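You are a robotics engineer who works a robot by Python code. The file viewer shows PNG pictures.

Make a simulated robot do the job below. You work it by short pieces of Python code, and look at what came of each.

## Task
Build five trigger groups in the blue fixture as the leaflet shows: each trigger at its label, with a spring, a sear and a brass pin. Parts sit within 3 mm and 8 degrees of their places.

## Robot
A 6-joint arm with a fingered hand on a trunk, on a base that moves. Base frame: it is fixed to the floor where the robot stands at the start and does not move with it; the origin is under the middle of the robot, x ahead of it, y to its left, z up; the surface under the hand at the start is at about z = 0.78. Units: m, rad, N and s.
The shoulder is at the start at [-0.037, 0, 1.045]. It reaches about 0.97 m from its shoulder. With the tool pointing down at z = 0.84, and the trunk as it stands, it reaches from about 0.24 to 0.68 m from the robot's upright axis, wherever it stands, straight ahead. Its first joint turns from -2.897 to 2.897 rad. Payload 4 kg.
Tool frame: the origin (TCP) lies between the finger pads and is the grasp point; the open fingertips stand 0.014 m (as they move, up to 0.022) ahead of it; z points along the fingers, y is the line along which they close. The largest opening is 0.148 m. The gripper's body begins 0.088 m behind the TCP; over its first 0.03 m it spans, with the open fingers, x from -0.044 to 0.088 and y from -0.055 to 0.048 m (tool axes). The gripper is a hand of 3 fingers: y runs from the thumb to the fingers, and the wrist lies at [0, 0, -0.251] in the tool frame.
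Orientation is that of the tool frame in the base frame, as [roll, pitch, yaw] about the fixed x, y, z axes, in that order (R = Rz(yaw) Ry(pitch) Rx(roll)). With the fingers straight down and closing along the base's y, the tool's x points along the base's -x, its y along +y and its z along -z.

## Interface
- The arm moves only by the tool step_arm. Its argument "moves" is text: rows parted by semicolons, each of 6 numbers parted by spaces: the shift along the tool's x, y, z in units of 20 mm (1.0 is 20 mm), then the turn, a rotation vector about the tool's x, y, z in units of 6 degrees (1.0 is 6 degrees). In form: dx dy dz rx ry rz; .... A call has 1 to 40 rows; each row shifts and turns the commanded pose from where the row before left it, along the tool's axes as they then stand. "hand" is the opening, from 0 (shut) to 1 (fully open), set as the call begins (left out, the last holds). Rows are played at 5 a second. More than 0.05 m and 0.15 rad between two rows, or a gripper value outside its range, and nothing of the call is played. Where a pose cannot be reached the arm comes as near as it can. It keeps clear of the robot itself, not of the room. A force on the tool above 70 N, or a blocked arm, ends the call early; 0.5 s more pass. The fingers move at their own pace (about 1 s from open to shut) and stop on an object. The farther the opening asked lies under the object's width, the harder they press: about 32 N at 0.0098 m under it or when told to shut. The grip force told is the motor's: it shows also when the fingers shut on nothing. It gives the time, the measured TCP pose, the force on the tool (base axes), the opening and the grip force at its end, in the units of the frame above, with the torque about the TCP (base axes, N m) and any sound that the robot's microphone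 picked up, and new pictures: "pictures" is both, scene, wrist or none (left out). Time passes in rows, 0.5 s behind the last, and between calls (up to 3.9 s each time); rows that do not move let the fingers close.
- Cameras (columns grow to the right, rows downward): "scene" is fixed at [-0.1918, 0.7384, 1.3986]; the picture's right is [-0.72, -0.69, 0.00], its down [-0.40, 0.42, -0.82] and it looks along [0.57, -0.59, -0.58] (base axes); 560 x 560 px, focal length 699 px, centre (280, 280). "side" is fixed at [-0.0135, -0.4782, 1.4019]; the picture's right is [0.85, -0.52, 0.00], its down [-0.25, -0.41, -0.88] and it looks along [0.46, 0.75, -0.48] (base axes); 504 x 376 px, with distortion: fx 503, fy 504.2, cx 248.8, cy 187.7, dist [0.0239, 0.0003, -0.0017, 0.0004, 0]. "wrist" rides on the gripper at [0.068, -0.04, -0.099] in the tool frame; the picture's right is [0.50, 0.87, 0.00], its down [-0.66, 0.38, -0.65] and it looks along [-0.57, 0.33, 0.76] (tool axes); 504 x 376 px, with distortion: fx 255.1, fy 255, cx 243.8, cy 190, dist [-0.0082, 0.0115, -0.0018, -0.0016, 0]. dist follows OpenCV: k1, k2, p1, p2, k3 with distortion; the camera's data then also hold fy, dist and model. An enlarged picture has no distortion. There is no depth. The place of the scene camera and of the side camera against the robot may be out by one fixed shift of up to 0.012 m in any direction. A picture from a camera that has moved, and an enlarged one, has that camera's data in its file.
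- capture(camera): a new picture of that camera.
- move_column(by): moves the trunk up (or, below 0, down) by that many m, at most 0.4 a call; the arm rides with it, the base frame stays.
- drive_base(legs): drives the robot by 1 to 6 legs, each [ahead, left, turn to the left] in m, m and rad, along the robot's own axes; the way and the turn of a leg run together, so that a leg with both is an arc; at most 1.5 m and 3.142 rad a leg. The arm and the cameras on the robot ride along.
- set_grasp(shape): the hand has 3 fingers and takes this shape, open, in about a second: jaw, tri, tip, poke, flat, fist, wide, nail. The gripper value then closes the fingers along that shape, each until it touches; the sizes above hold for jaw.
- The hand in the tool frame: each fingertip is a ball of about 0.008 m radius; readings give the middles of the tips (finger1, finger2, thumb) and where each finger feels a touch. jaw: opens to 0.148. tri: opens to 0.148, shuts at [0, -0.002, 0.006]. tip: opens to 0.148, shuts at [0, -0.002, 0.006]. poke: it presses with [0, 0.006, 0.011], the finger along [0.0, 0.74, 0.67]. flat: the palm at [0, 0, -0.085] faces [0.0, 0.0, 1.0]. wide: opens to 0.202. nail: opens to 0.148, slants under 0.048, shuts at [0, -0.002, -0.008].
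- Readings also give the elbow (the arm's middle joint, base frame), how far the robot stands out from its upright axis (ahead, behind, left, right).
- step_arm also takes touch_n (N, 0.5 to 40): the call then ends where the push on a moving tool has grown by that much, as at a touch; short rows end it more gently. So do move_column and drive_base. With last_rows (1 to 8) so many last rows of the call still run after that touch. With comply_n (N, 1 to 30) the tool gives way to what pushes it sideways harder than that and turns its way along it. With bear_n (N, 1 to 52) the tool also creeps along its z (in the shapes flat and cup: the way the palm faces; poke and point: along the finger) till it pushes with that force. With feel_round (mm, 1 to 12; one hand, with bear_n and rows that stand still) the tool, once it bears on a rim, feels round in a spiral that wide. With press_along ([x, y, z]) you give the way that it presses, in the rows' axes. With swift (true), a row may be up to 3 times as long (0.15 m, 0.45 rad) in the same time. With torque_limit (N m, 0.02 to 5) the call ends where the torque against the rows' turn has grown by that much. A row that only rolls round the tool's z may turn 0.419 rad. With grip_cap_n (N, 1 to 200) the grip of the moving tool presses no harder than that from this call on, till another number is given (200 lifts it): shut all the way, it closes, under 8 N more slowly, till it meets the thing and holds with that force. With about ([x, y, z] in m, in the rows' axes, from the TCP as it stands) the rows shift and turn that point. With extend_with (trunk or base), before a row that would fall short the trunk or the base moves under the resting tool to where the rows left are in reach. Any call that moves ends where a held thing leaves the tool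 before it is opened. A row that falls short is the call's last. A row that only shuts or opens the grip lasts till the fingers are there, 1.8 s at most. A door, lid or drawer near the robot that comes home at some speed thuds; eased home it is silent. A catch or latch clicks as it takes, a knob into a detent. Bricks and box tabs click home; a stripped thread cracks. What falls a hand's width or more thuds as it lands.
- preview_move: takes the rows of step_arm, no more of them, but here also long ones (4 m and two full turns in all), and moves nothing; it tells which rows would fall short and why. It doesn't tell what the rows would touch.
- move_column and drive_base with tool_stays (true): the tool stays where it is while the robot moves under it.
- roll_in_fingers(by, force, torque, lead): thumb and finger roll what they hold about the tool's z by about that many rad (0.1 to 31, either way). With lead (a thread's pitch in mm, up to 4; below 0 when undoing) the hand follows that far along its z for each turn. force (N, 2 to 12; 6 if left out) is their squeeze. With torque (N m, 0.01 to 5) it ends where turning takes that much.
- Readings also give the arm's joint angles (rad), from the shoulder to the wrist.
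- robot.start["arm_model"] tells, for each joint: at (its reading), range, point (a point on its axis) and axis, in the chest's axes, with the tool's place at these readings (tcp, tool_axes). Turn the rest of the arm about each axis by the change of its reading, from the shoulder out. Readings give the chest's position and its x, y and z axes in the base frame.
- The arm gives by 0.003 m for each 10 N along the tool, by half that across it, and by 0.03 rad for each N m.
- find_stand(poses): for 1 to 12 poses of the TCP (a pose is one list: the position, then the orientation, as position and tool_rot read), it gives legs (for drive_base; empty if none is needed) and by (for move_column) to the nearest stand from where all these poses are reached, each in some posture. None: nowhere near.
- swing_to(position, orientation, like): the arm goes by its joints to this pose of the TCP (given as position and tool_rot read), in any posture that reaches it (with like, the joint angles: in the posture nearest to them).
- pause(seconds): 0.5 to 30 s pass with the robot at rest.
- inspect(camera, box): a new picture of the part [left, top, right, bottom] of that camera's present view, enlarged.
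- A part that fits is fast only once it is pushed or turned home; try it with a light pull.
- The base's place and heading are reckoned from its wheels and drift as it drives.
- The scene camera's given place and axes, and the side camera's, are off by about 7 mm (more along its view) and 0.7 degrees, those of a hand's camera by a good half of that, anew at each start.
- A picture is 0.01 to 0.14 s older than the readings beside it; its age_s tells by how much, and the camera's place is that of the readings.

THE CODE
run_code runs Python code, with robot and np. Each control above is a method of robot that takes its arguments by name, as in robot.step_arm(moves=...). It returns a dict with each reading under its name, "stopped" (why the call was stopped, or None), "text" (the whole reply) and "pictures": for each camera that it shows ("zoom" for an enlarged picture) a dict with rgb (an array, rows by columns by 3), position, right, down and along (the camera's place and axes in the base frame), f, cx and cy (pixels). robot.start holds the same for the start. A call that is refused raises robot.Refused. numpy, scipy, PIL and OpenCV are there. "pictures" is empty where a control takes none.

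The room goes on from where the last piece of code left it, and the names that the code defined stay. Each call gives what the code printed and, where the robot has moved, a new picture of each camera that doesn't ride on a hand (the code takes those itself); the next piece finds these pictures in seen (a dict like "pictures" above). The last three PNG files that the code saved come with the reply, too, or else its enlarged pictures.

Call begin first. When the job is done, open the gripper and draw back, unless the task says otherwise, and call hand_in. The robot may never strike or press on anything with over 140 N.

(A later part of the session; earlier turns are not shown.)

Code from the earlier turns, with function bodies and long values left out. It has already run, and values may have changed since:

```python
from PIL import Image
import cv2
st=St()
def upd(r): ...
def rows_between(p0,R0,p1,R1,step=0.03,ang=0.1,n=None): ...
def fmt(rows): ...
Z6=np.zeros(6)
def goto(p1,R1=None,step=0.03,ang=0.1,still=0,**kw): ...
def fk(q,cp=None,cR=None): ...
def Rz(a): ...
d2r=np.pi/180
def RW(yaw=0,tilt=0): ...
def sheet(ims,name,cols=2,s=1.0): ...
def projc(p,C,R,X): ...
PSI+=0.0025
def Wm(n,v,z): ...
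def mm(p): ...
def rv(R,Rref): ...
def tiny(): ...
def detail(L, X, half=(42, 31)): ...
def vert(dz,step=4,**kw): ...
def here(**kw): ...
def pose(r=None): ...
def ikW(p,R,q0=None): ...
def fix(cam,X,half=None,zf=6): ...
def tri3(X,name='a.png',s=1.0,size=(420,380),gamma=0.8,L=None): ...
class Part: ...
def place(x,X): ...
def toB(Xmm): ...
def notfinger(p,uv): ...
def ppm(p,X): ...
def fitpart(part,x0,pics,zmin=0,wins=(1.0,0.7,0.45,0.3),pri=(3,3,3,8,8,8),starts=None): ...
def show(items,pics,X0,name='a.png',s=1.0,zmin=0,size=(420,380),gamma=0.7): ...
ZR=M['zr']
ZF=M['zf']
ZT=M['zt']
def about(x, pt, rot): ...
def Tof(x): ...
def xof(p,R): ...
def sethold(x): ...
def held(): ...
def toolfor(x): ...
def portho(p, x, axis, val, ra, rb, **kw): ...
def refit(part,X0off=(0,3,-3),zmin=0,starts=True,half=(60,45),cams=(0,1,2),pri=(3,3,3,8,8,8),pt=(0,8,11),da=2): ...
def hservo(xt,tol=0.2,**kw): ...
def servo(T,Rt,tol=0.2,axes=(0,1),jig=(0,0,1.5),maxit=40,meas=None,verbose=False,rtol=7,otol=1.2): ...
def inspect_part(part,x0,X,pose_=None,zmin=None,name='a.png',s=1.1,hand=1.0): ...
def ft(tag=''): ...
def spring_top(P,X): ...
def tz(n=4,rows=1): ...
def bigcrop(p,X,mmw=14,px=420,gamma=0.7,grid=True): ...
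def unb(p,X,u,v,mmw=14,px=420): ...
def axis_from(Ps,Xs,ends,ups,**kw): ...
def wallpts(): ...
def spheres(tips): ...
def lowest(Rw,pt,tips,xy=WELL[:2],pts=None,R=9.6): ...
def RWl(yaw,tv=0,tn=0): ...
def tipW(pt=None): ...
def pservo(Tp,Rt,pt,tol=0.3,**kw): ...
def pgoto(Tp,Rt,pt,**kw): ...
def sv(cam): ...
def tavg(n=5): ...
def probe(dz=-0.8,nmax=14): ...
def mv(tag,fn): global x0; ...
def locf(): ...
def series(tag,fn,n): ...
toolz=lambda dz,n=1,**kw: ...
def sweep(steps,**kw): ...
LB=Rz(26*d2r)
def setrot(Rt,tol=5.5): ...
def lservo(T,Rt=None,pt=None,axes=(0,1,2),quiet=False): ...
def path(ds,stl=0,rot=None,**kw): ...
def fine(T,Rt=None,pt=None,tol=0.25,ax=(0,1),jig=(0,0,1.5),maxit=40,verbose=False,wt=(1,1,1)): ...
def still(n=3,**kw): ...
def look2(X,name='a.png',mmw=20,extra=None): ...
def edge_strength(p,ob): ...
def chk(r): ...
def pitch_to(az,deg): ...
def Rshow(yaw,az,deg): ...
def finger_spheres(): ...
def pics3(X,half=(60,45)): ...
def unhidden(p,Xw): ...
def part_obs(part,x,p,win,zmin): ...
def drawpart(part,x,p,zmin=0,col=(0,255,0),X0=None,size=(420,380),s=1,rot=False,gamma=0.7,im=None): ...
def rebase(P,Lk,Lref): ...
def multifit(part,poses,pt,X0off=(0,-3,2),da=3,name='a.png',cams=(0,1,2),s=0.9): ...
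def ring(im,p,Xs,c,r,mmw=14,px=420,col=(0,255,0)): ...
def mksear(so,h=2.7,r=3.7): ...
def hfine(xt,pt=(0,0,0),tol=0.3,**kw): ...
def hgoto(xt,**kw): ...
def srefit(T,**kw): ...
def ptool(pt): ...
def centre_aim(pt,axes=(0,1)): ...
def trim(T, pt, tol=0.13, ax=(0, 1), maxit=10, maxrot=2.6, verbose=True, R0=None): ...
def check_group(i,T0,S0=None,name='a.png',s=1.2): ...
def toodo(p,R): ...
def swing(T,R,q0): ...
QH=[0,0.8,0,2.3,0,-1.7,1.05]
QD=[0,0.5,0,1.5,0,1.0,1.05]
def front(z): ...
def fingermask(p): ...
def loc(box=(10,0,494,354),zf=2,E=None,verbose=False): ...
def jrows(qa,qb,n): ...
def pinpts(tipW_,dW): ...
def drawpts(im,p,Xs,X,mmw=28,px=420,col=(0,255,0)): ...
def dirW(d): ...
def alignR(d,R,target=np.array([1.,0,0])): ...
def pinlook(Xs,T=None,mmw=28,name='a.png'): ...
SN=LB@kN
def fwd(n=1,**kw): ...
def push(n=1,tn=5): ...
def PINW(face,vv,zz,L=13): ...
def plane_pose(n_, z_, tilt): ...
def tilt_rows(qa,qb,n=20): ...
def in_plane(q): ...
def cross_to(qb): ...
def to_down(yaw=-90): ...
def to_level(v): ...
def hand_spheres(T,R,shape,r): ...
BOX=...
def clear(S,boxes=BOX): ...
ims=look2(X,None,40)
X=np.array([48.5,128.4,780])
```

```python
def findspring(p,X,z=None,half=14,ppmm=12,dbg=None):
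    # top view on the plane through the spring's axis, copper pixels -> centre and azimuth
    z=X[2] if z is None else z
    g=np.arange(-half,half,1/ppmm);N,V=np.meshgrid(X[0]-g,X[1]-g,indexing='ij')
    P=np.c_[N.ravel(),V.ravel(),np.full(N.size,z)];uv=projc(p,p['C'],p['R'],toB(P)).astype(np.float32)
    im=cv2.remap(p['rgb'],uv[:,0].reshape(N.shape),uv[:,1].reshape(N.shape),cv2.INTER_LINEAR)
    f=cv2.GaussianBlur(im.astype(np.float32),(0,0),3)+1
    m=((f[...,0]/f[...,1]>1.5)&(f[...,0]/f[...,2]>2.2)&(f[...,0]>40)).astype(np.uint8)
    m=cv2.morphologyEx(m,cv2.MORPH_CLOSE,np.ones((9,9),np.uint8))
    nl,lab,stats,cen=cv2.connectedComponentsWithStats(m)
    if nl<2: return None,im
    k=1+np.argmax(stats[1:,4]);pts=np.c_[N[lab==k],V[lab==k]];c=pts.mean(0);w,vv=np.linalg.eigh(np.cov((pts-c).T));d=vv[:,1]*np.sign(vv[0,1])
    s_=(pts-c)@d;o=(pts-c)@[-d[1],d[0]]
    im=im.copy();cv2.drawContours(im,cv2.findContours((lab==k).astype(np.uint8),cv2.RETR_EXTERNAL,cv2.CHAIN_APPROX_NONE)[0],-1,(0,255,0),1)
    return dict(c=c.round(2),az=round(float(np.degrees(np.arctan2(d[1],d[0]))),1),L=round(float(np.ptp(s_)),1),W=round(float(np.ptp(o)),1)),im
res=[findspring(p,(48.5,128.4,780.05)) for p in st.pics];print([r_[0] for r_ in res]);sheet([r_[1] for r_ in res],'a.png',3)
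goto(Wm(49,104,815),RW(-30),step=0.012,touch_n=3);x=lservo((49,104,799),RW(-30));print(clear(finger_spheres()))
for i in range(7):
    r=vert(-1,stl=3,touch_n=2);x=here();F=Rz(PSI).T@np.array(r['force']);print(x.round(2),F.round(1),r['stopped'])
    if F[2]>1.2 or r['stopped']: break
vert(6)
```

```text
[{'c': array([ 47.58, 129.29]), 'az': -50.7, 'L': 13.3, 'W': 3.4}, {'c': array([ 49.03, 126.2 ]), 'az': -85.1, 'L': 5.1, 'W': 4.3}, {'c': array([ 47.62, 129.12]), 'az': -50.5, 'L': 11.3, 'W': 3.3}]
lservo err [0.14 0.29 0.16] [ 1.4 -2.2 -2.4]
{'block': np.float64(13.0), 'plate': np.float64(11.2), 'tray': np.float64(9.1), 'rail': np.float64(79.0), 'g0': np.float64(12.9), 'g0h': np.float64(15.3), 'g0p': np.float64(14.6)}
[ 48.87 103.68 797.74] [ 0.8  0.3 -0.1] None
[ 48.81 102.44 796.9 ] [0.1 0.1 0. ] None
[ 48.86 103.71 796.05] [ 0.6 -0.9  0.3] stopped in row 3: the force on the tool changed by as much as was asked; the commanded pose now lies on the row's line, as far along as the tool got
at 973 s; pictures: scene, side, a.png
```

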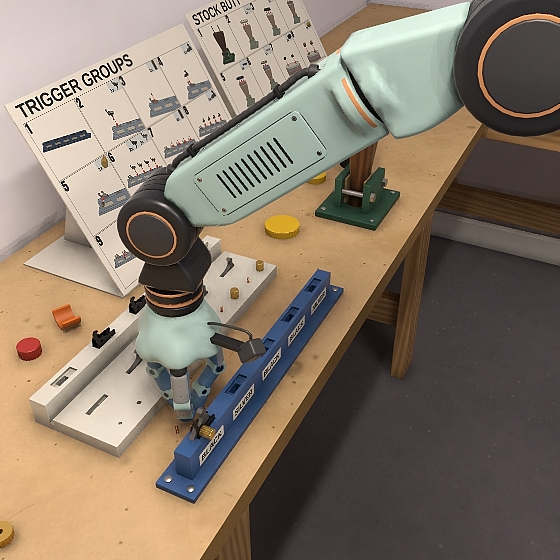

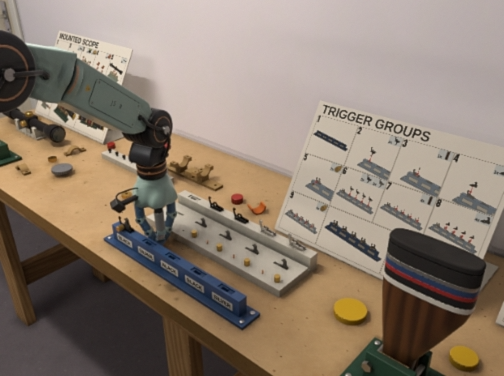

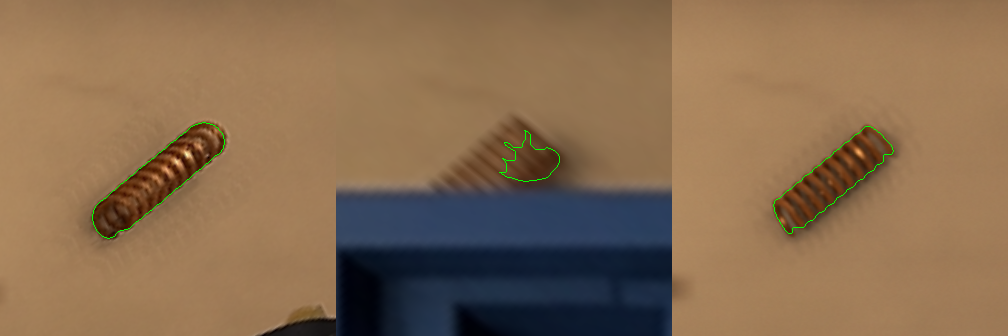

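```python
print(here());vert(-5);print(here())
for i in range(6):
    r=vert(-1,stl=5,touch_n=5);x=here();F=Rz(PSI).T@np.array(r['force']);print(x.round(2),F.round(1),r['stopped'])
    if F[2]>1.2 or r['stopped']: break
vert(7);print(here());tiny()
```

```text
[ 48.7955097  103.66979221 801.88366373]
[ 48.93798508 103.77991814 797.34427087]
[ 48.98 103.75 796.27] [-0.6 -0.2  0.1] None
[ 48.95 103.83 795.95] [-0.4  0.   3.2] None
[ 48.84494508 103.73846617 802.32583294]
at 977 s; pictures: scene, side, t.png
```

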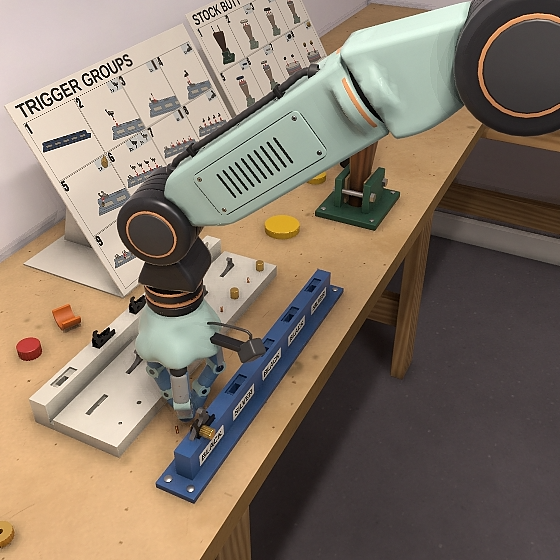

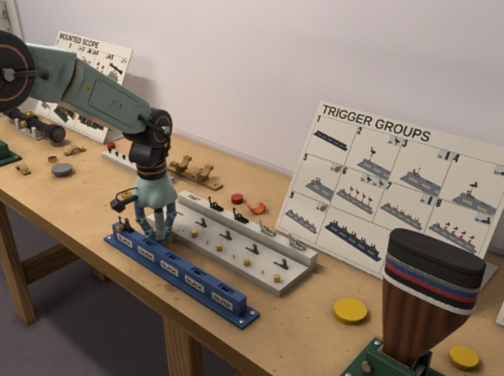

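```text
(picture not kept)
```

```python
x=here();e=np.array([48,128.5,x[2]])-x;path([e/6]*6,stl=1);x=lservo((48.0,128.5,802.3));print(x,clear(finger_spheres()))
vert(-3,stl=2);print(here());r=vert(-2,step=1,stl=4,touch_n=4);x=here();print(x,r['force'],r['stopped'])
X=np.array([47.6,129.2,781]);tri3(X,'a.png',s=1.3)
```

```text
lservo err [-0.1   0.13  0.31] 
[ 48.10434244 128.36987647 801.9933374 ] {'block': np.float64(13.5), 'plate': np.float64(11.7), 'tray': np.float64(11.1), 'rail': np.float64(80.5), 'g0': np.float64(12.9), 'g0h': np.float64(14.3), 'g0p': np.float64(10.2)}
[ 47.9905702  128.36000287 799.30798587]
[ 47.87688657 128.40031102 799.25693616] [-0.9, -0.1, 1.1] stopped in row 3: the force on the tool changed by as much as was asked; the commanded pose now lies on the row's line, as far along as the tool got
at 982 s; pictures: scene, side, a.png
```

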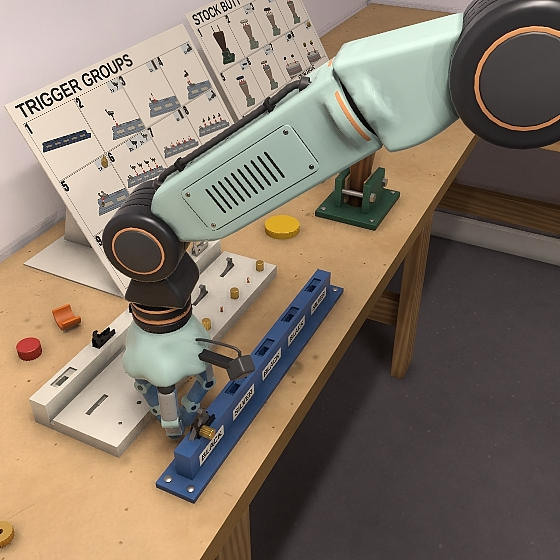

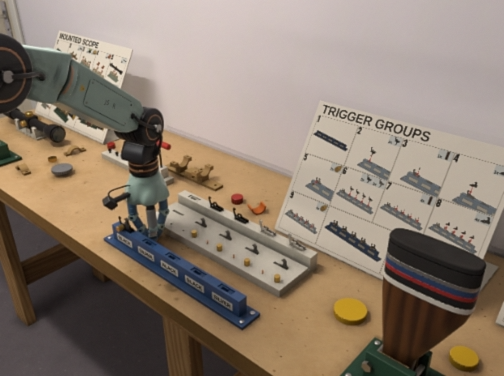

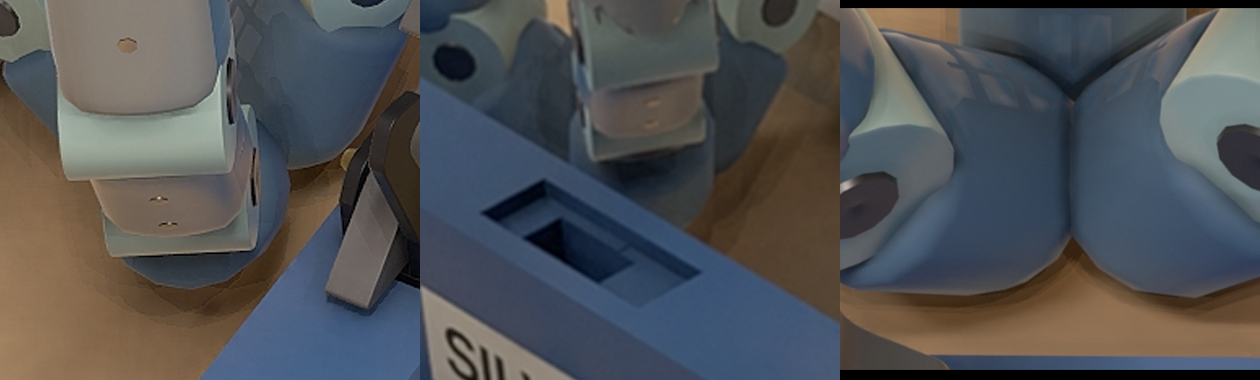

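```python
vert(4,step=1,stl=1);still(4,hand=0.06);x=here();print(x,st.r['fingertips'],clear(finger_spheres()))
tri3(X,'a.png',s=1.3)
```

```text
[ 47.83994443 128.38054979 802.53983618] [[0.0113, 0.0057, 0.0057], [-0.0093, 0.0061, 0.0065], [0.0007, -0.0106, 0.0062]] {'block': np.float64(9.8), 'plate': np.float64(8.6), 'tray': np.float64(7.4), 'rail': np.float64(77.7), 'g0': np.float64(9.4), 'g0h': np.float64(10.5), 'g0p': np.float64(7.0)}
at 984 s; pictures: scene, side, a.png
```

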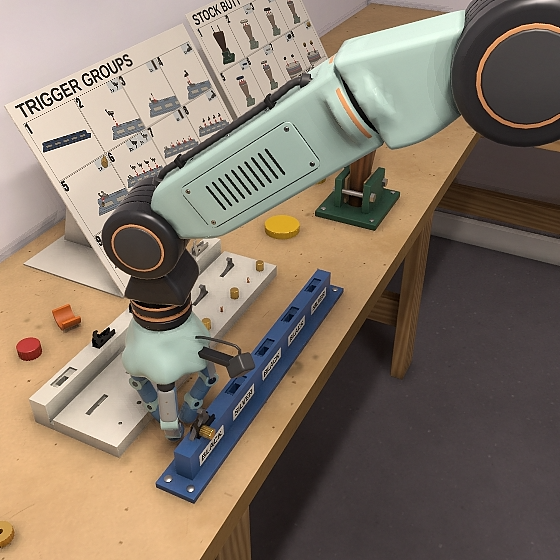

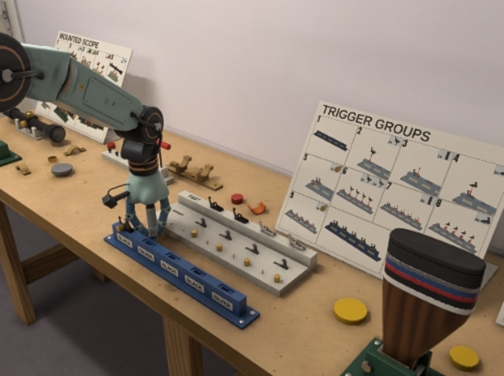

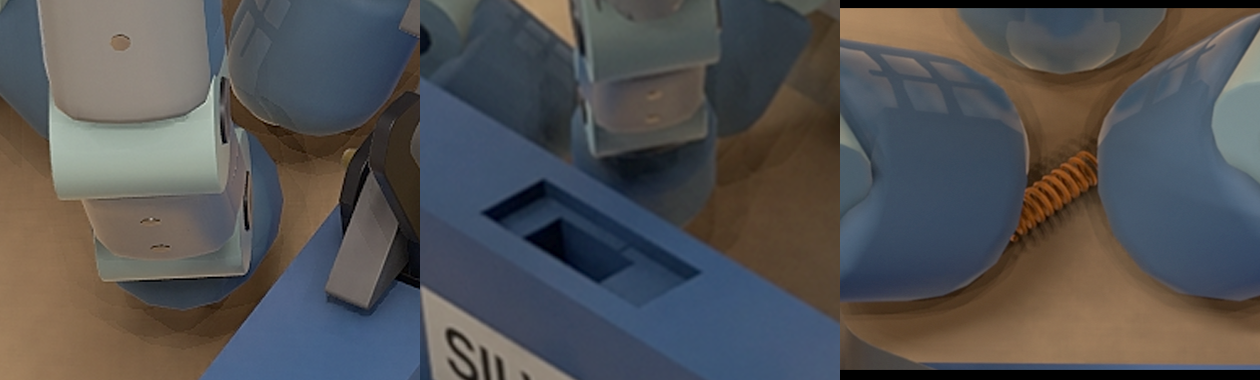

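```python
vert(-4,step=2,stl=2,touch_n=5);print(here())
for i in range(6):
    r=vert(-1,stl=5,touch_n=5);x=here();F=Rz(PSI).T@np.array(r['force']);print(x.round(2),F.round(1),r['stopped'])
    if F[2]>1.2 or r['stopped']: break
vert(1.3,stl=4);print(here(),ft())
def seespring(name='a.png'):
    x=mm(st.L['vp']);Xq=np.array([x[0],x[1],780.05]);p=detail(st.L,Xq,(50,40));res,im=findspring(p,Xq,half=18,ppmm=10)
    for t in np.array(st.r['fingertips']):
        w=mm(st.L['vp']+st.L['vR']@t)-Xq;cv2.circle(im,(int(180-w[1]*10),int(180-w[0]*10)),73,(255,255,0),1)
    cv2.drawMarker(im,(180,180),(255,0,0))
    print('tcp',x.round(2),'spring',res,None if res is None else (res['c']-x[:2]).round(1));return res,im
res,im=seespring();sheet([im],'a.png',1)
```

```text
[ 47.75062449 128.3975757  798.69861671]
[ 47.79 128.4  797.8 ] [-0.1  0.2 -0.2] None
[ 47.77 128.39 796.76] [-0.5  0.6  0. ] None
[ 47.75 128.39 795.77] [-0.3  0.6  0.4] None
[ 47.59 128.37 795.31] [-1.   0.3  2.1] None
 r [12.7 12.7 10.6] z [5.7 6.1 6.2] w 0.0086 gf 0.2 F [-1.5, -0.4, -0.1] touch [None, [-29.5, 17.2, -1.9], None]
[ 48.09597816 128.78841676 796.2285969 ] None
tcp [ 48.1  128.79 796.23] spring {'c': array([ 50.77, 127.94]), 'az': -25.9, 'L': 36.1, 'W': 10.2} [ 2.7 -0.8]
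at 992 s; pictures: scene, side, a.png
```

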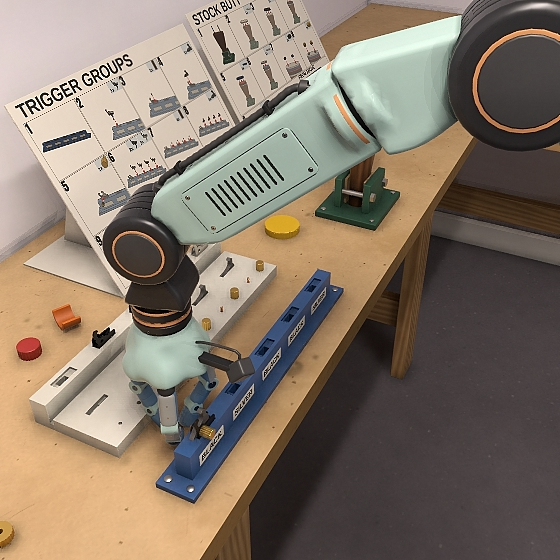

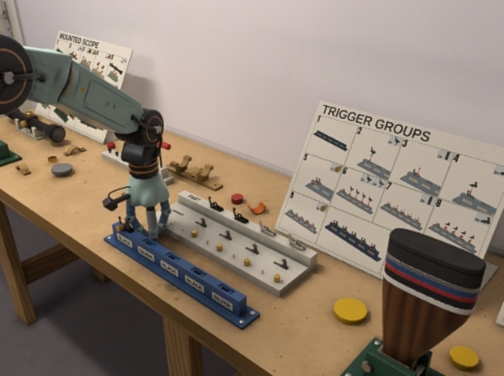

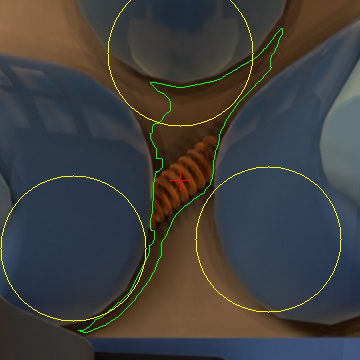

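```python
kV=np.round(LB.T@np.array([0,2.236,0]));SV=LB@kV;print(SV)
path([-SN],stl=3);print(here(),ft())
ims=[]
for i in range(3):
    r=path([SV]*2,stl=2,touch_n=4);here();print(r['stopped'],(Rz(PSI).T@np.array(r['force'])).round(1),r.get('touch'),clear(finger_spheres()));res,im=seespring();ims.append(im)
    if r['stopped']: break
sheet(ims,'a.png',3)
```

```text
[0.02205175 2.23595924 0.        ]
 r [12.7 13.3 10.6] z [5.7 6.4 6.2] w 0.0078 gf 0.0 F [-0.3, 0.1, -0.1] touch None
[ 45.80127095 128.72523042 796.2222662 ] None
None [ 0.2 -0.4  0.2] None {'block': np.float64(6.0), 'plate': np.float64(4.3), 'tray': np.float64(4.0), 'rail': np.float64(76.5), 'g0': np.float64(6.4), 'g0h': np.float64(8.7), 'g0p': np.float64(6.0)}
tcp [ 46.06 132.91 796.12] spring {'c': array([ 50.04, 131.2 ]), 'az': -26.2, 'L': 28.5, 'W': 10.3} [ 4.  -1.7]
None [0.1 0.4 0.1] None {'block': np.float64(5.8), 'plate': np.float64(4.1), 'tray': np.float64(4.2), 'rail': np.float64(76.8), 'g0': np.float64(6.2), 'g0h': np.float64(8.7), 'g0p': np.float64(8.2)}
tcp [ 45.83 137.   796.22] spring {'c': array([ 53.49, 134.01]), 'az': -53.5, 'L': 15.3, 'W': 9.5} [ 7.7 -3. ]
None [0.1 0.1 0.9] None {'block': np.float64(6.0), 'plate': np.float64(4.3), 'tray': np.float64(4.0), 'rail': np.float64(76.5), 'g0': np.float64(6.8), 'g0h': np.float64(10.2), 'g0p': np.float64(11.4)}
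tcp [ 46.05 141.69 796.26] spring {'c': array([ 56.5 , 135.24]), 'az': -51.1, 'L': 9.7, 'W': 3.6} [10.5 -6.4]
at 996 s; pictures: scene, side, a.png
```

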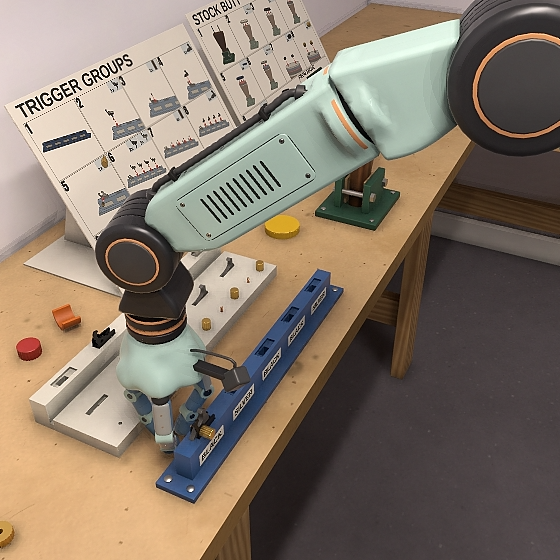

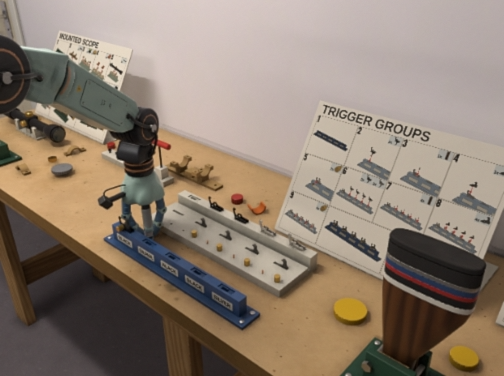

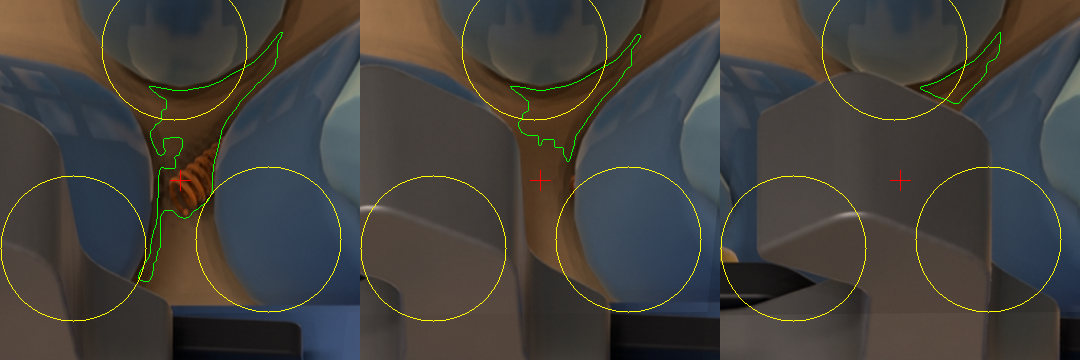

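```python
def lookspring(Xg,half=25,name='a.png'):
    p=fix('scene',Xg);res,im=findspring(p,Xg,half=half,ppmm=8);print(res)
    if name: sheet([im],name,1)
    return res,im
vert(3,step=1);vert(60,step=10,stl=1)
res,im=lookspring(np.array([47,137,780.05]))
```

```text
{'c': array([ 47.62, 129.19]), 'az': -50.8, 'L': 13.3, 'W': 3.4}
at 999 s; pictures: scene, side, a.png
```

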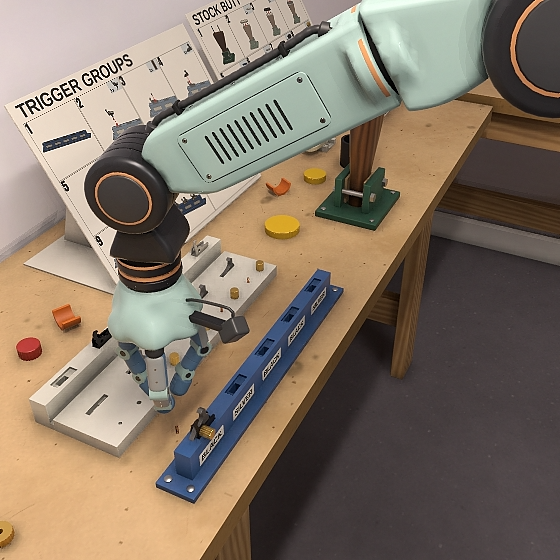

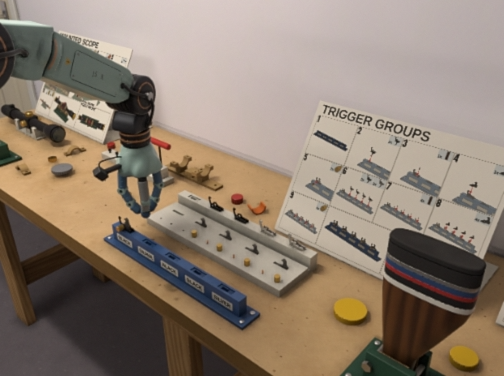

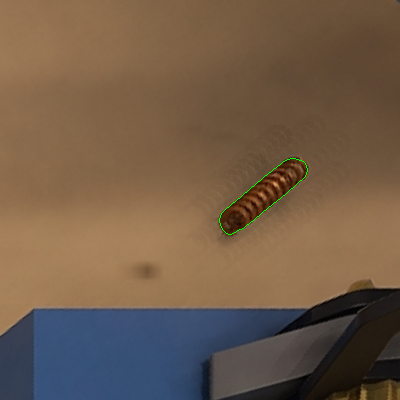

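```python
goto(Wm(50,110,930),RW(0),ang=0.12)
upd(robot.set_grasp(shape='poke'));still(3);x=here();print(x,st.r['fingertips'],st.r['width'])
Xp=x+[0,0,10]
ps=[fix('scene',Xp,half=(90,90),zf=3),fix('side',Xp,half=(70,70),zf=4)]
sheet([cv2.resize(p['rgb'],(540,540)) for p in ps]+[cv2.resize(st.L['rgb'],(738,540))],'a.png',3) if False else None
Image.fromarray(np.hstack([cv2.resize(p['rgb'],(540,540)) for p in ps]+[cv2.resize(st.L['rgb'],(738,540))])).save('a.png')
```

```text
[ 50.21302951 111.238038   929.9609329 ] [[0.0167, 0.0087, -0.0316], [-0.0172, 0.0089, -0.0313], [0.0001, -0.0002, 0.0056]] 0.0
at 1002 s; pictures: scene, side, a.png
```

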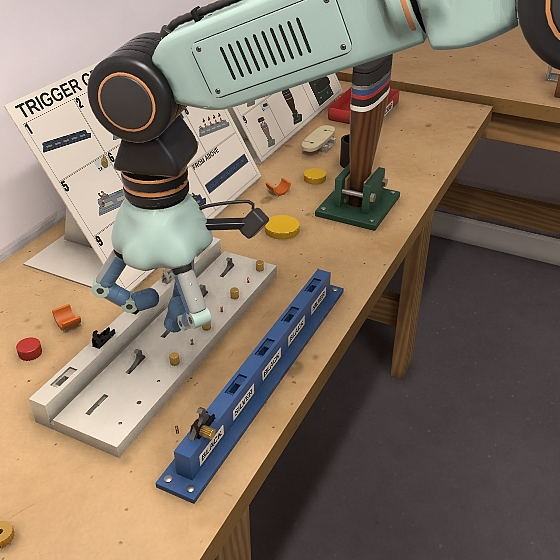

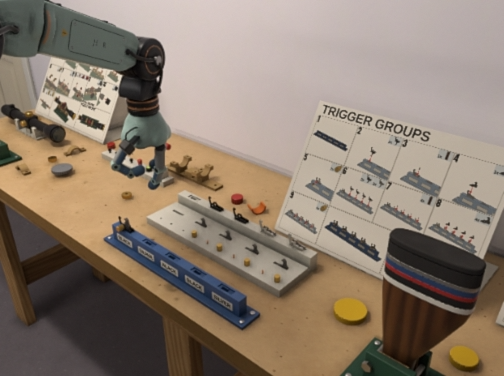

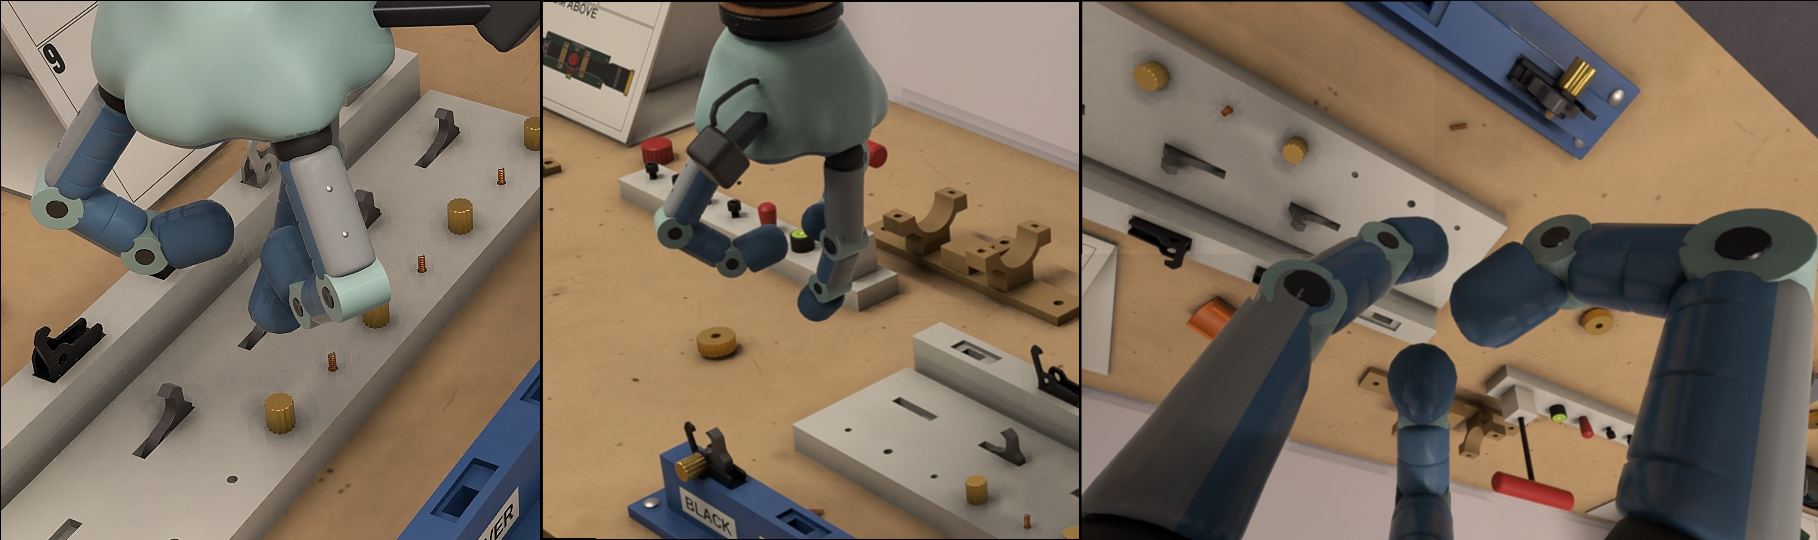

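```python
upd(robot.set_grasp(shape='tip'));still(12,hand=0.035,grip_cap_n=8);ft()
Rs=Rz(PSI)@RWl(-15,-1,0)
goto(Wm(50,131,870),Rs,step=0.015,still=1);x=lservo((50,131,860),Rs)
print(clear(hand_spheres((50,131,796.5),Rs,'tip',10.5)))
for k in range(5):
    r=vert(-11,step=3,touch_n=3,stl=1)
    if r['stopped'] or r.get('touch'): print(r['stopped'],r.get('touch'));break
x=here();print(x,clear(finger_spheres()));ft()
res,im=seespring();sheet([im],'a.png',1)
```

```text
r [10.3 10.4 11.3] z [6.1 6.7 6.6] w 0.0049 gf 0.2 F [-0.3, 0.2, -0.4] touch None
lservo err [-0.18  0.53 -0.36] [-0.1  1.3 -3.4]
{'block': np.float64(6.0), 'plate': np.float64(6.9), 'tray': np.float64(3.4), 'rail': np.float64(74.7), 'g0': np.float64(5.5), 'g0h': np.float64(7.7), 'g0p': np.float64(2.4)}
[ 49.39019887 130.56274785 806.55929012] {'block': np.float64(9.6), 'plate': np.float64(11.5), 'tray': np.float64(8.9), 'rail': np.float64(77.3), 'g0': np.float64(8.2), 'g0h': np.float64(7.1), 'g0p': np.float64(5.7)}
 r [10.3 10.4 11.3] z [6.1 6.7 6.6] w 0.0049 gf 0.1 F [0.3, 0.1, -0.3] touch None
tcp [ 49.39 130.56 806.56] spring {'c': array([ 46.87, 129.84]), 'az': -24.5, 'L': 11.8, 'W': 6.6} [-2.5 -0.7]
at 1020 s; pictures: scene, side, a.png
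```

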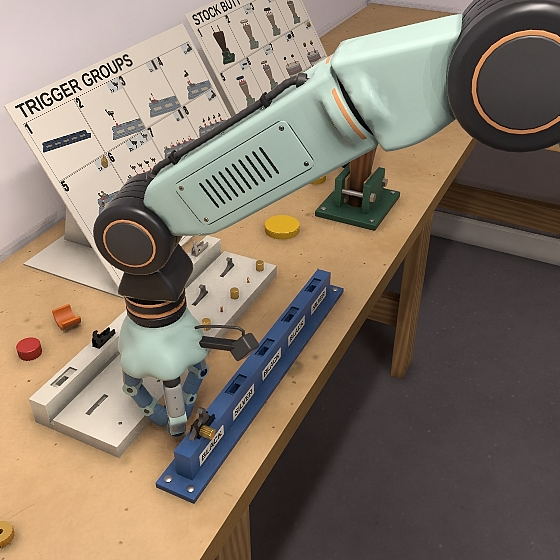

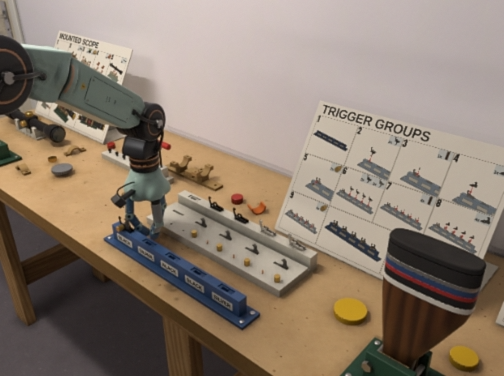

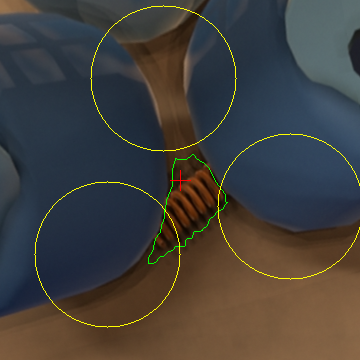

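```python
def Fw(r=None): return (Rz(PSI).T@np.array((r or st.r)['force'])).round(1)
vert(-7,step=2,stl=2,touch_n=4);print(here(),st.r.get('touch'))
for i in range(6):
    r=vert(-1,stl=5,touch_n=5);x=here();F=Fw();print(x.round(2),F,r['stopped'],r.get('touch'))
    if F[2]>1.2 or r['stopped'] or r.get('touch'): break
if x[2]<796.3:
    vert(1.4,stl=3);print(here(),st.r.get('touch'))
    ims=[seespring()[1]]
    for i in range(2):
        r=path([SV]*2,stl=2,touch_n=4);here();print(r['stopped'],Fw(),r.get('touch'));res,im=seespring();ims.append(im)
        if r['stopped'] or r.get('touch'): break
    sheet(ims,'a.png',3)
else: sheet([seespring()[1]],'a.png',1)
```

```text
[ 49.33568886 130.53593997 799.84839976] None
[ 49.36 130.55 798.87] [ 0.1  0.4 -1. ] None None
[ 49.37 130.54 797.87] [0.2 0.4 0.7] None None
[ 49.36 130.52 796.88] [-0.6  0.3  0.7] None None
[ 48.47 130.05 795.91] [ 0.9 -0.4  0.6] None None
[ 48.48 130.03 795.15] [ 0.1 -0.6  0.1] None [None, [-0.0091, 0.0016, 0.0149], None]
[ 49.34968554 130.47677995 796.14113309] None
tcp [ 49.35 130.48 796.14] spring {'c': array([ 40.69, 131.38]), 'az': -23.5, 'L': 23.4, 'W': 8.6} [-8.7  0.9]
None [ 1.1 -0.3  0. ] None
tcp [ 48.76 135.08 796.33] spring {'c': array([ 39.91, 136.04]), 'az': -25.3, 'L': 23.7, 'W': 8.5} [-8.8  1. ]
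None [ 0.5 -0.   0.4] None
tcp [ 48.49 139.24 796.4 ] spring {'c': array([ 39.34, 140.32]), 'az': -25.6, 'L': 23.8, 'W': 8.8} [-9.1  1.1]
at 1031 s; pictures: scene, side, a.png
```

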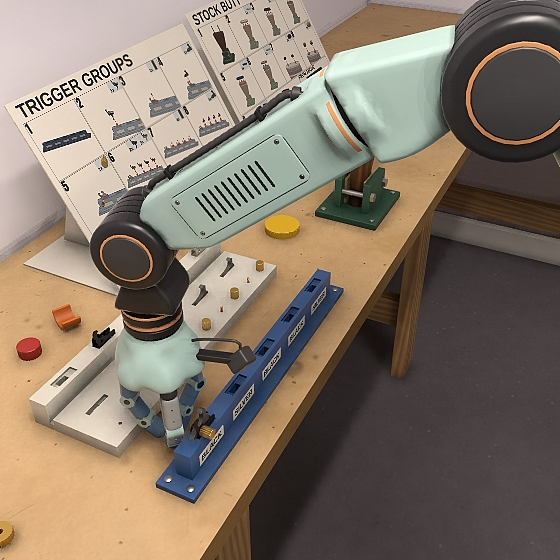

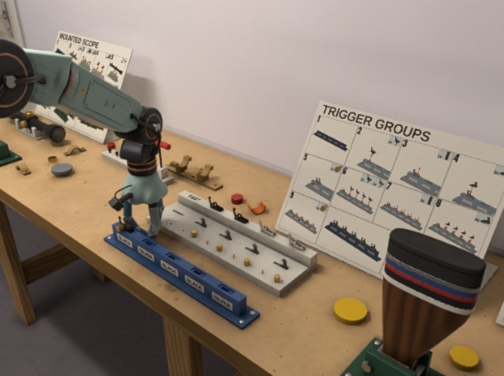

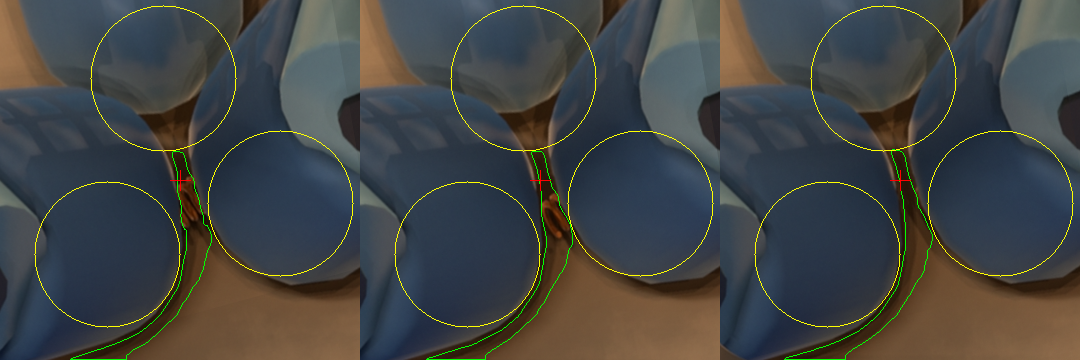

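```python
r=path([SV+[0.35,0,0]]*5,stl=2,touch_n=4);x=here();print(x,r['stopped'],Fw(),r.get('touch'),clear(finger_spheres()))
path([-SV*0.5]);vert(4,step=1);vert(60,step=10,stl=1)
res,im=lookspring(np.array([48,140,780.05]))
```

```text
[ 50.52496329 150.55192835 796.04031173] None [-1.1 -0.7  1.4] [None, [-0.029, 0.0154, -0.0024], [-0.0023, -0.0076, 0.0126]] {'block': np.float64(6.3), 'plate': np.float64(7.2), 'tray': np.float64(2.4), 'rail': np.float64(73.3), 'g0': np.float64(7.0), 'g0h': np.float64(10.7), 'g0p': np.float64(13.7)}
{'c': array([ 51.79, 141.96]), 'az': -47.5, 'L': 13.0, 'W': 3.5}
at 1036 s; pictures: scene, side, a.png
```

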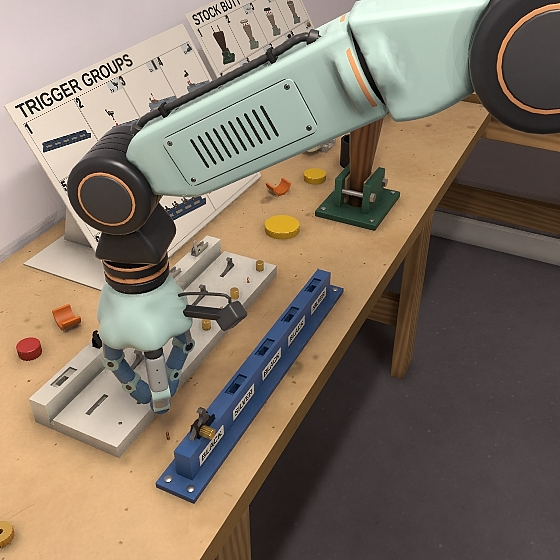

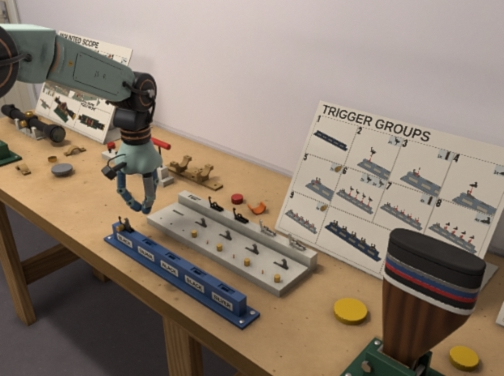

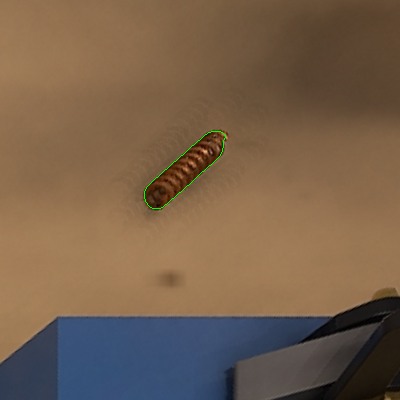

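```python
ZSW=796.2
def stroke(n0,v0,dv,yaw=-30,dn=0,zs=None,lift=60):
    zs=zs or ZSW;Rs=RW(yaw)
    goto(Wm(n0,v0,850),Rs,step=0.015,ang=0.12);r=goto(Wm(n0,v0,808),Rs,step=0.008,touch_n=4)
    x=lservo((n0,v0,zs+5),Rs,quiet=True);r=vert(-5,step=1.25,stl=2,touch_n=3);x=here()
    if r['stopped'] or r.get('touch'): print('touch on the way down',x.round(2),r['stopped'],r.get('touch'))
    else:
        if x[2]>zs+0.55: vert(-0.8,stl=1);x=here()
        k=max(1,int(round(dv/2.236)));r=path([SV+[dn/k,0,0]]*k,stl=1,touch_n=4);x2=here()
        print('from',x.round(1),'to',x2.round(1),r['stopped'],Fw(),r.get('touch'))
        path([-SV*0.5])
    vert(4,step=1);vert(lift,step=12,stl=1)
stroke(45.8,128,12)
res,im=lookspring(np.array([52,146,780.05]))
```

```text
from [ 45.7 127.7 796.7] to [ 45.7 138.7 796.6] None [ 0.4  0.2 -0.6] None
{'c': array([ 50.2 , 145.08]), 'az': -50.5, 'L': 13.1, 'W': 3.5}
at 1047 s; pictures: scene, side, a.png
```

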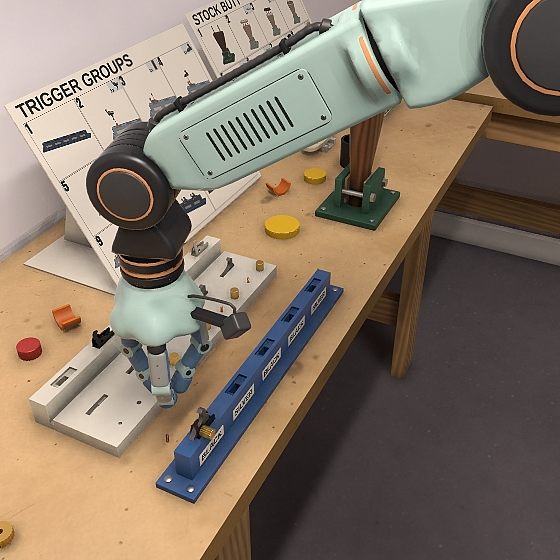

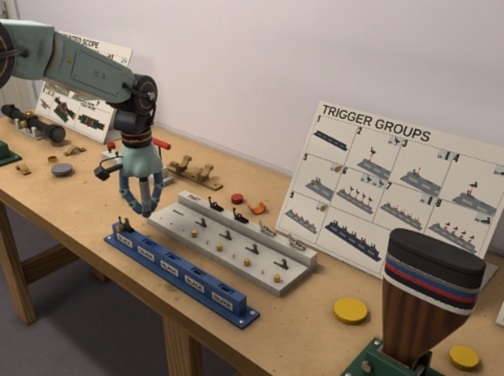

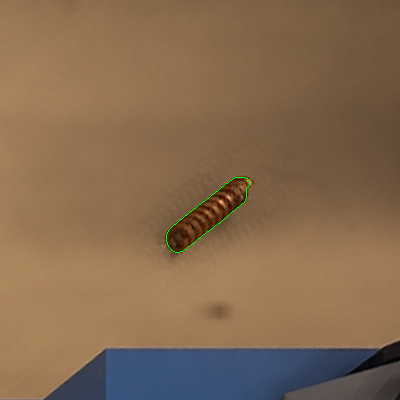

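```python
def pathclear(n0,v0,dv,dn,R):
    cs=[clear(hand_spheres((n0+dn*s,v0+dv*s,796.2),R,'tip',10.5)) for s in np.linspace(0,1,12)]
    return {k:float(min(c[k] for c in cs)) for k in cs[0]}
for yaw in (-5,-8,-12): print(yaw,pathclear(49.3,146,30,-1,RW(yaw)))
stroke(49.3,146,30,yaw=-9,dn=-1)
res,im=lookspring(np.array([52,160,780.05]))
```

```text
-5 {'block': 0.5, 'plate': 3.7, 'tray': 5.3, 'rail': 78.5, 'g0': -0.5, 'g0h': 1.9, 'g0p': 2.7}
-8 {'block': 1.5, 'plate': 4.1, 'tray': 4.9, 'rail': 77.7, 'g0': 0.8, 'g0h': 3.3, 'g0p': 4.7}
-12 {'block': 2.9, 'plate': 4.7, 'tray': 4.4, 'rail': 76.8, 'g0': 2.6, 'g0h': 5.5, 'g0p': 7.3}
from [ 49.2 145.5 796.2] to [ 48.5 173.6 796.3] None [0.6 0.3 0. ] None
{'c': array([ 56.48, 151.08]), 'az': -59.9, 'L': 12.8, 'W': 3.7}
at 1060 s; pictures: scene, side, a.png
```

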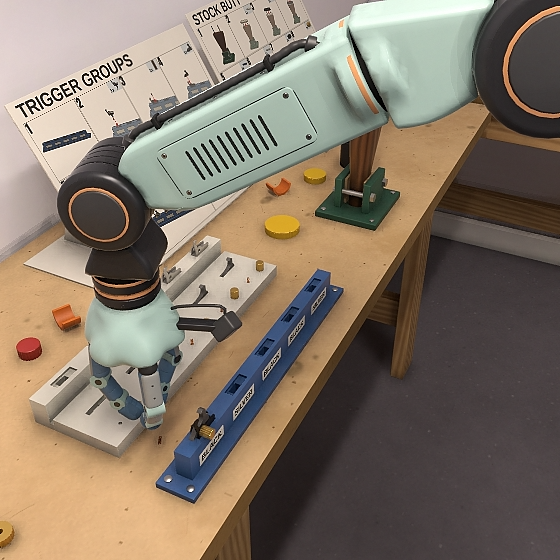

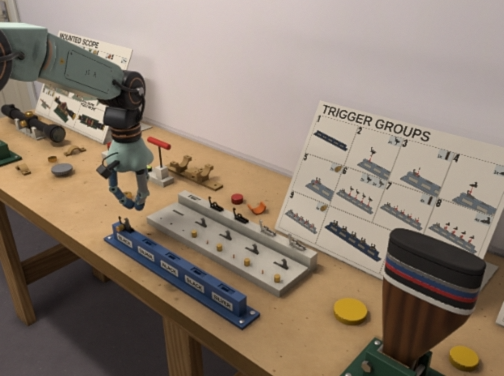

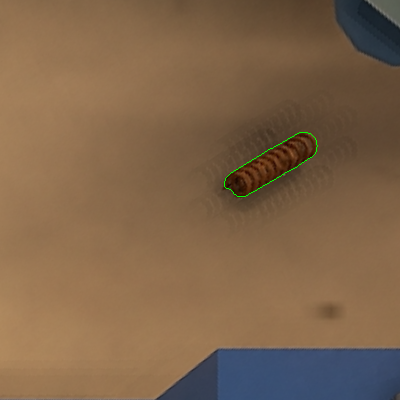

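```python
still(6,hand=0.0,grip_cap_n=4);ft()
c=res['c'];az=res['az'];yaw=az;nrm=np.array([np.cos((az+90)*d2r),np.sin((az+90)*d2r)]);T2=c-3.2*nrm;print(T2,yaw)
for y_,T_ in ((yaw,T2),(yaw,T2+[-3,5.2]),(-30,T2+[-1.8,4]),(-5,T2+[-0.5,3.6])): print(y_,{k:float(v) for k,v in clear(hand_spheres((*T_,799.2),RW(y_),'tip',7.8)).items()})
Rs=RW(yaw);goto(Wm(*T2,855),Rs,step=0.015,ang=0.12);r=goto(Wm(*T2,812),Rs,step=0.008,touch_n=4)
x=fine((*T2,804),Rs,None,0.35)
vert(-3,step=1.5,stl=2,touch_n=4);print(here(),st.r.get('touch'))
for i in range(4):
    r=vert(-1,stl=5,touch_n=5);x=here();F=Fw();print(x.round(2),F,r['stopped'],r.get('touch'))
    if F[2]>1.2 or r['stopped'] or r.get('touch'): break
tiny()
```

```text
r [7.3 6.5 5.9] z [6.6 6.9 6.4] w 0.0002 gf 3.9 F [0.0, 0.6, 0.1] touch None
[ 53.71151545 149.47516564] -59.9
-59.9 {'block': 6.4, 'plate': 11.2, 'tray': 5.3, 'rail': 77.8, 'g0': 4.0, 'g0h': 8.3, 'g0p': 12.2}
-59.9 {'block': 3.8, 'plate': 8.7, 'tray': 8.0, 'rail': 80.7, 'g0': 1.1, 'g0h': 3.5, 'g0p': 6.3}
-30 {'block': 15.8, 'plate': 13.8, 'tray': 4.8, 'rail': 74.6, 'g0': 16.6, 'g0h': 23.1, 'g0p': 24.5}
-5 {'block': 7.3, 'plate': 11.3, 'tray': 5.1, 'rail': 76.8, 'g0': 5.5, 'g0h': 8.3, 'g0p': 11.0}
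fine 11 err [-0.32 -0.31 -0.4 ] [ 0.6 -2.6 -0.3]
[ 54.05725256 149.678793   801.29318777] None
[ 54.05 149.69 800.34] [-0.7 -0.4 -1.2] None None
[ 54.05 149.69 799.35] [-0.2 -0.  -0.6] None None
[ 54.07 149.69 798.33] [-0.3 -0.  -0.8] None None
[ 54.04 149.66 797.47] [-0.3 -0.3 -0.2] None None
at 1086 s; pictures: scene, side, t.png
```

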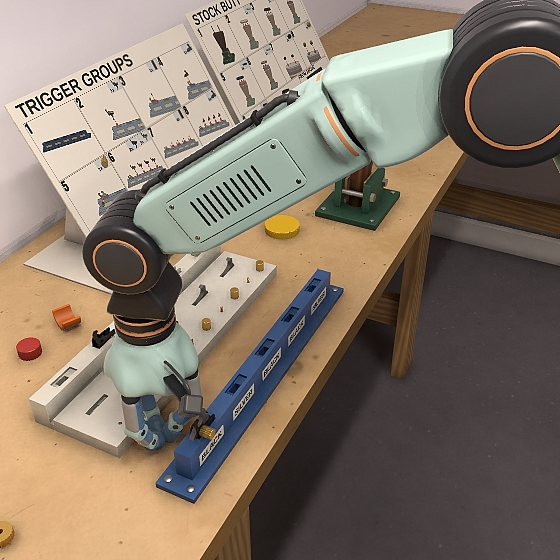

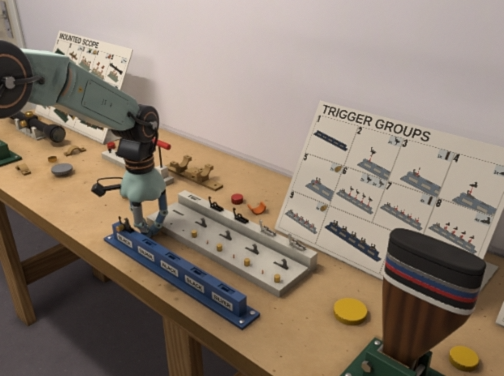

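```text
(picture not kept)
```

```python
vert(4,step=1);vert(60,step=12,stl=1)
res,im=lookspring(np.array([55,152,780.05]))
```

```text
{'c': array([ 55.33, 150.25]), 'az': -59.0, 'L': 12.6, 'W': 3.4}
at 1089 s; pictures: scene, side, a.png
```

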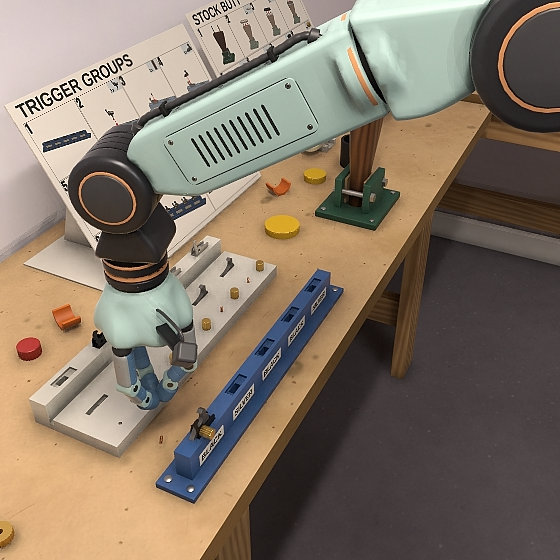

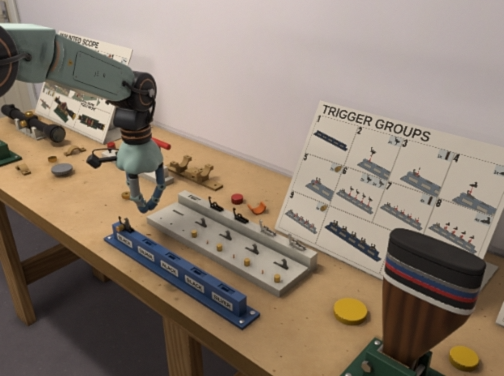

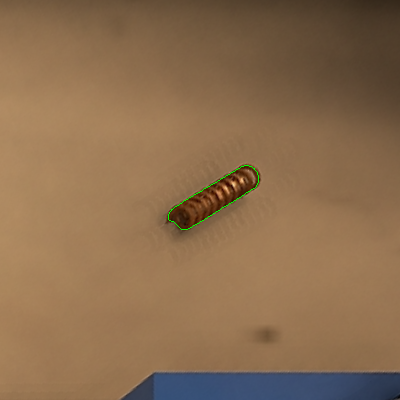

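```python
c=res['c'];az=res['az'];nrm=np.array([np.cos((az+90)*d2r),np.sin((az+90)*d2r)]);T2=c-0.9*nrm;print(T2)
Rs=RW(az);r=goto(Wm(*T2,812),Rs,step=0.008,touch_n=4)
x=fine((*T2,803.2),Rs,None,0.5)
vert(-6,step=1,stl=2,touch_n=4);x=here();print(x,st.r.get('touch'),Fw())
if x[2]>797.6: vert(-0.8,stl=2);x=here();print(x,st.r.get('touch'),Fw())
if not st.r.get('touch') and x[2]<797.7:
    for i in range(10):
        r=path([(-0.25,0.1,0)],rot=(0,0,5*d2r*1e3),touch_n=4)
        if r['stopped'] or r.get('touch'): print(i,r['stopped'],r.get('touch'));break
    x=here();print(x,rv(st.vR,RW(az+50)),st.r.get('touch'),Fw())
    r=path([SV]*7,stl=1,touch_n=4);x=here();print(x,r['stopped'],r.get('touch'),Fw())
vert(4,step=1);vert(60,step=12,stl=1)
res,im=lookspring(np.array([54,160,780.05]))
```

```text
[ 54.55854943 149.78646573]
fine 1 err [ 0.03  0.33 -0.39] [-0.  -3.2  1.3]
[ 54.54040973 149.46261067 797.9321404 ] None [1.  0.1 0. ]
[ 54.57560361 149.47069345 797.22506592] None [ 0.1 -0.3 -0.3]
[ 52.11245027 150.95193945 796.98127291] [ 3.97036417 -1.17117319 -2.0220176 ] None [0.2 0.  0.7]
[ 51.90047331 165.52651653 797.40686838] None None [ 1.2  0.3 -0.1]
{'c': array([ 60.19, 153.04]), 'az': -56.2, 'L': 13.1, 'W': 3.6}
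at 1108 s; pictures: scene, side, a.png
```

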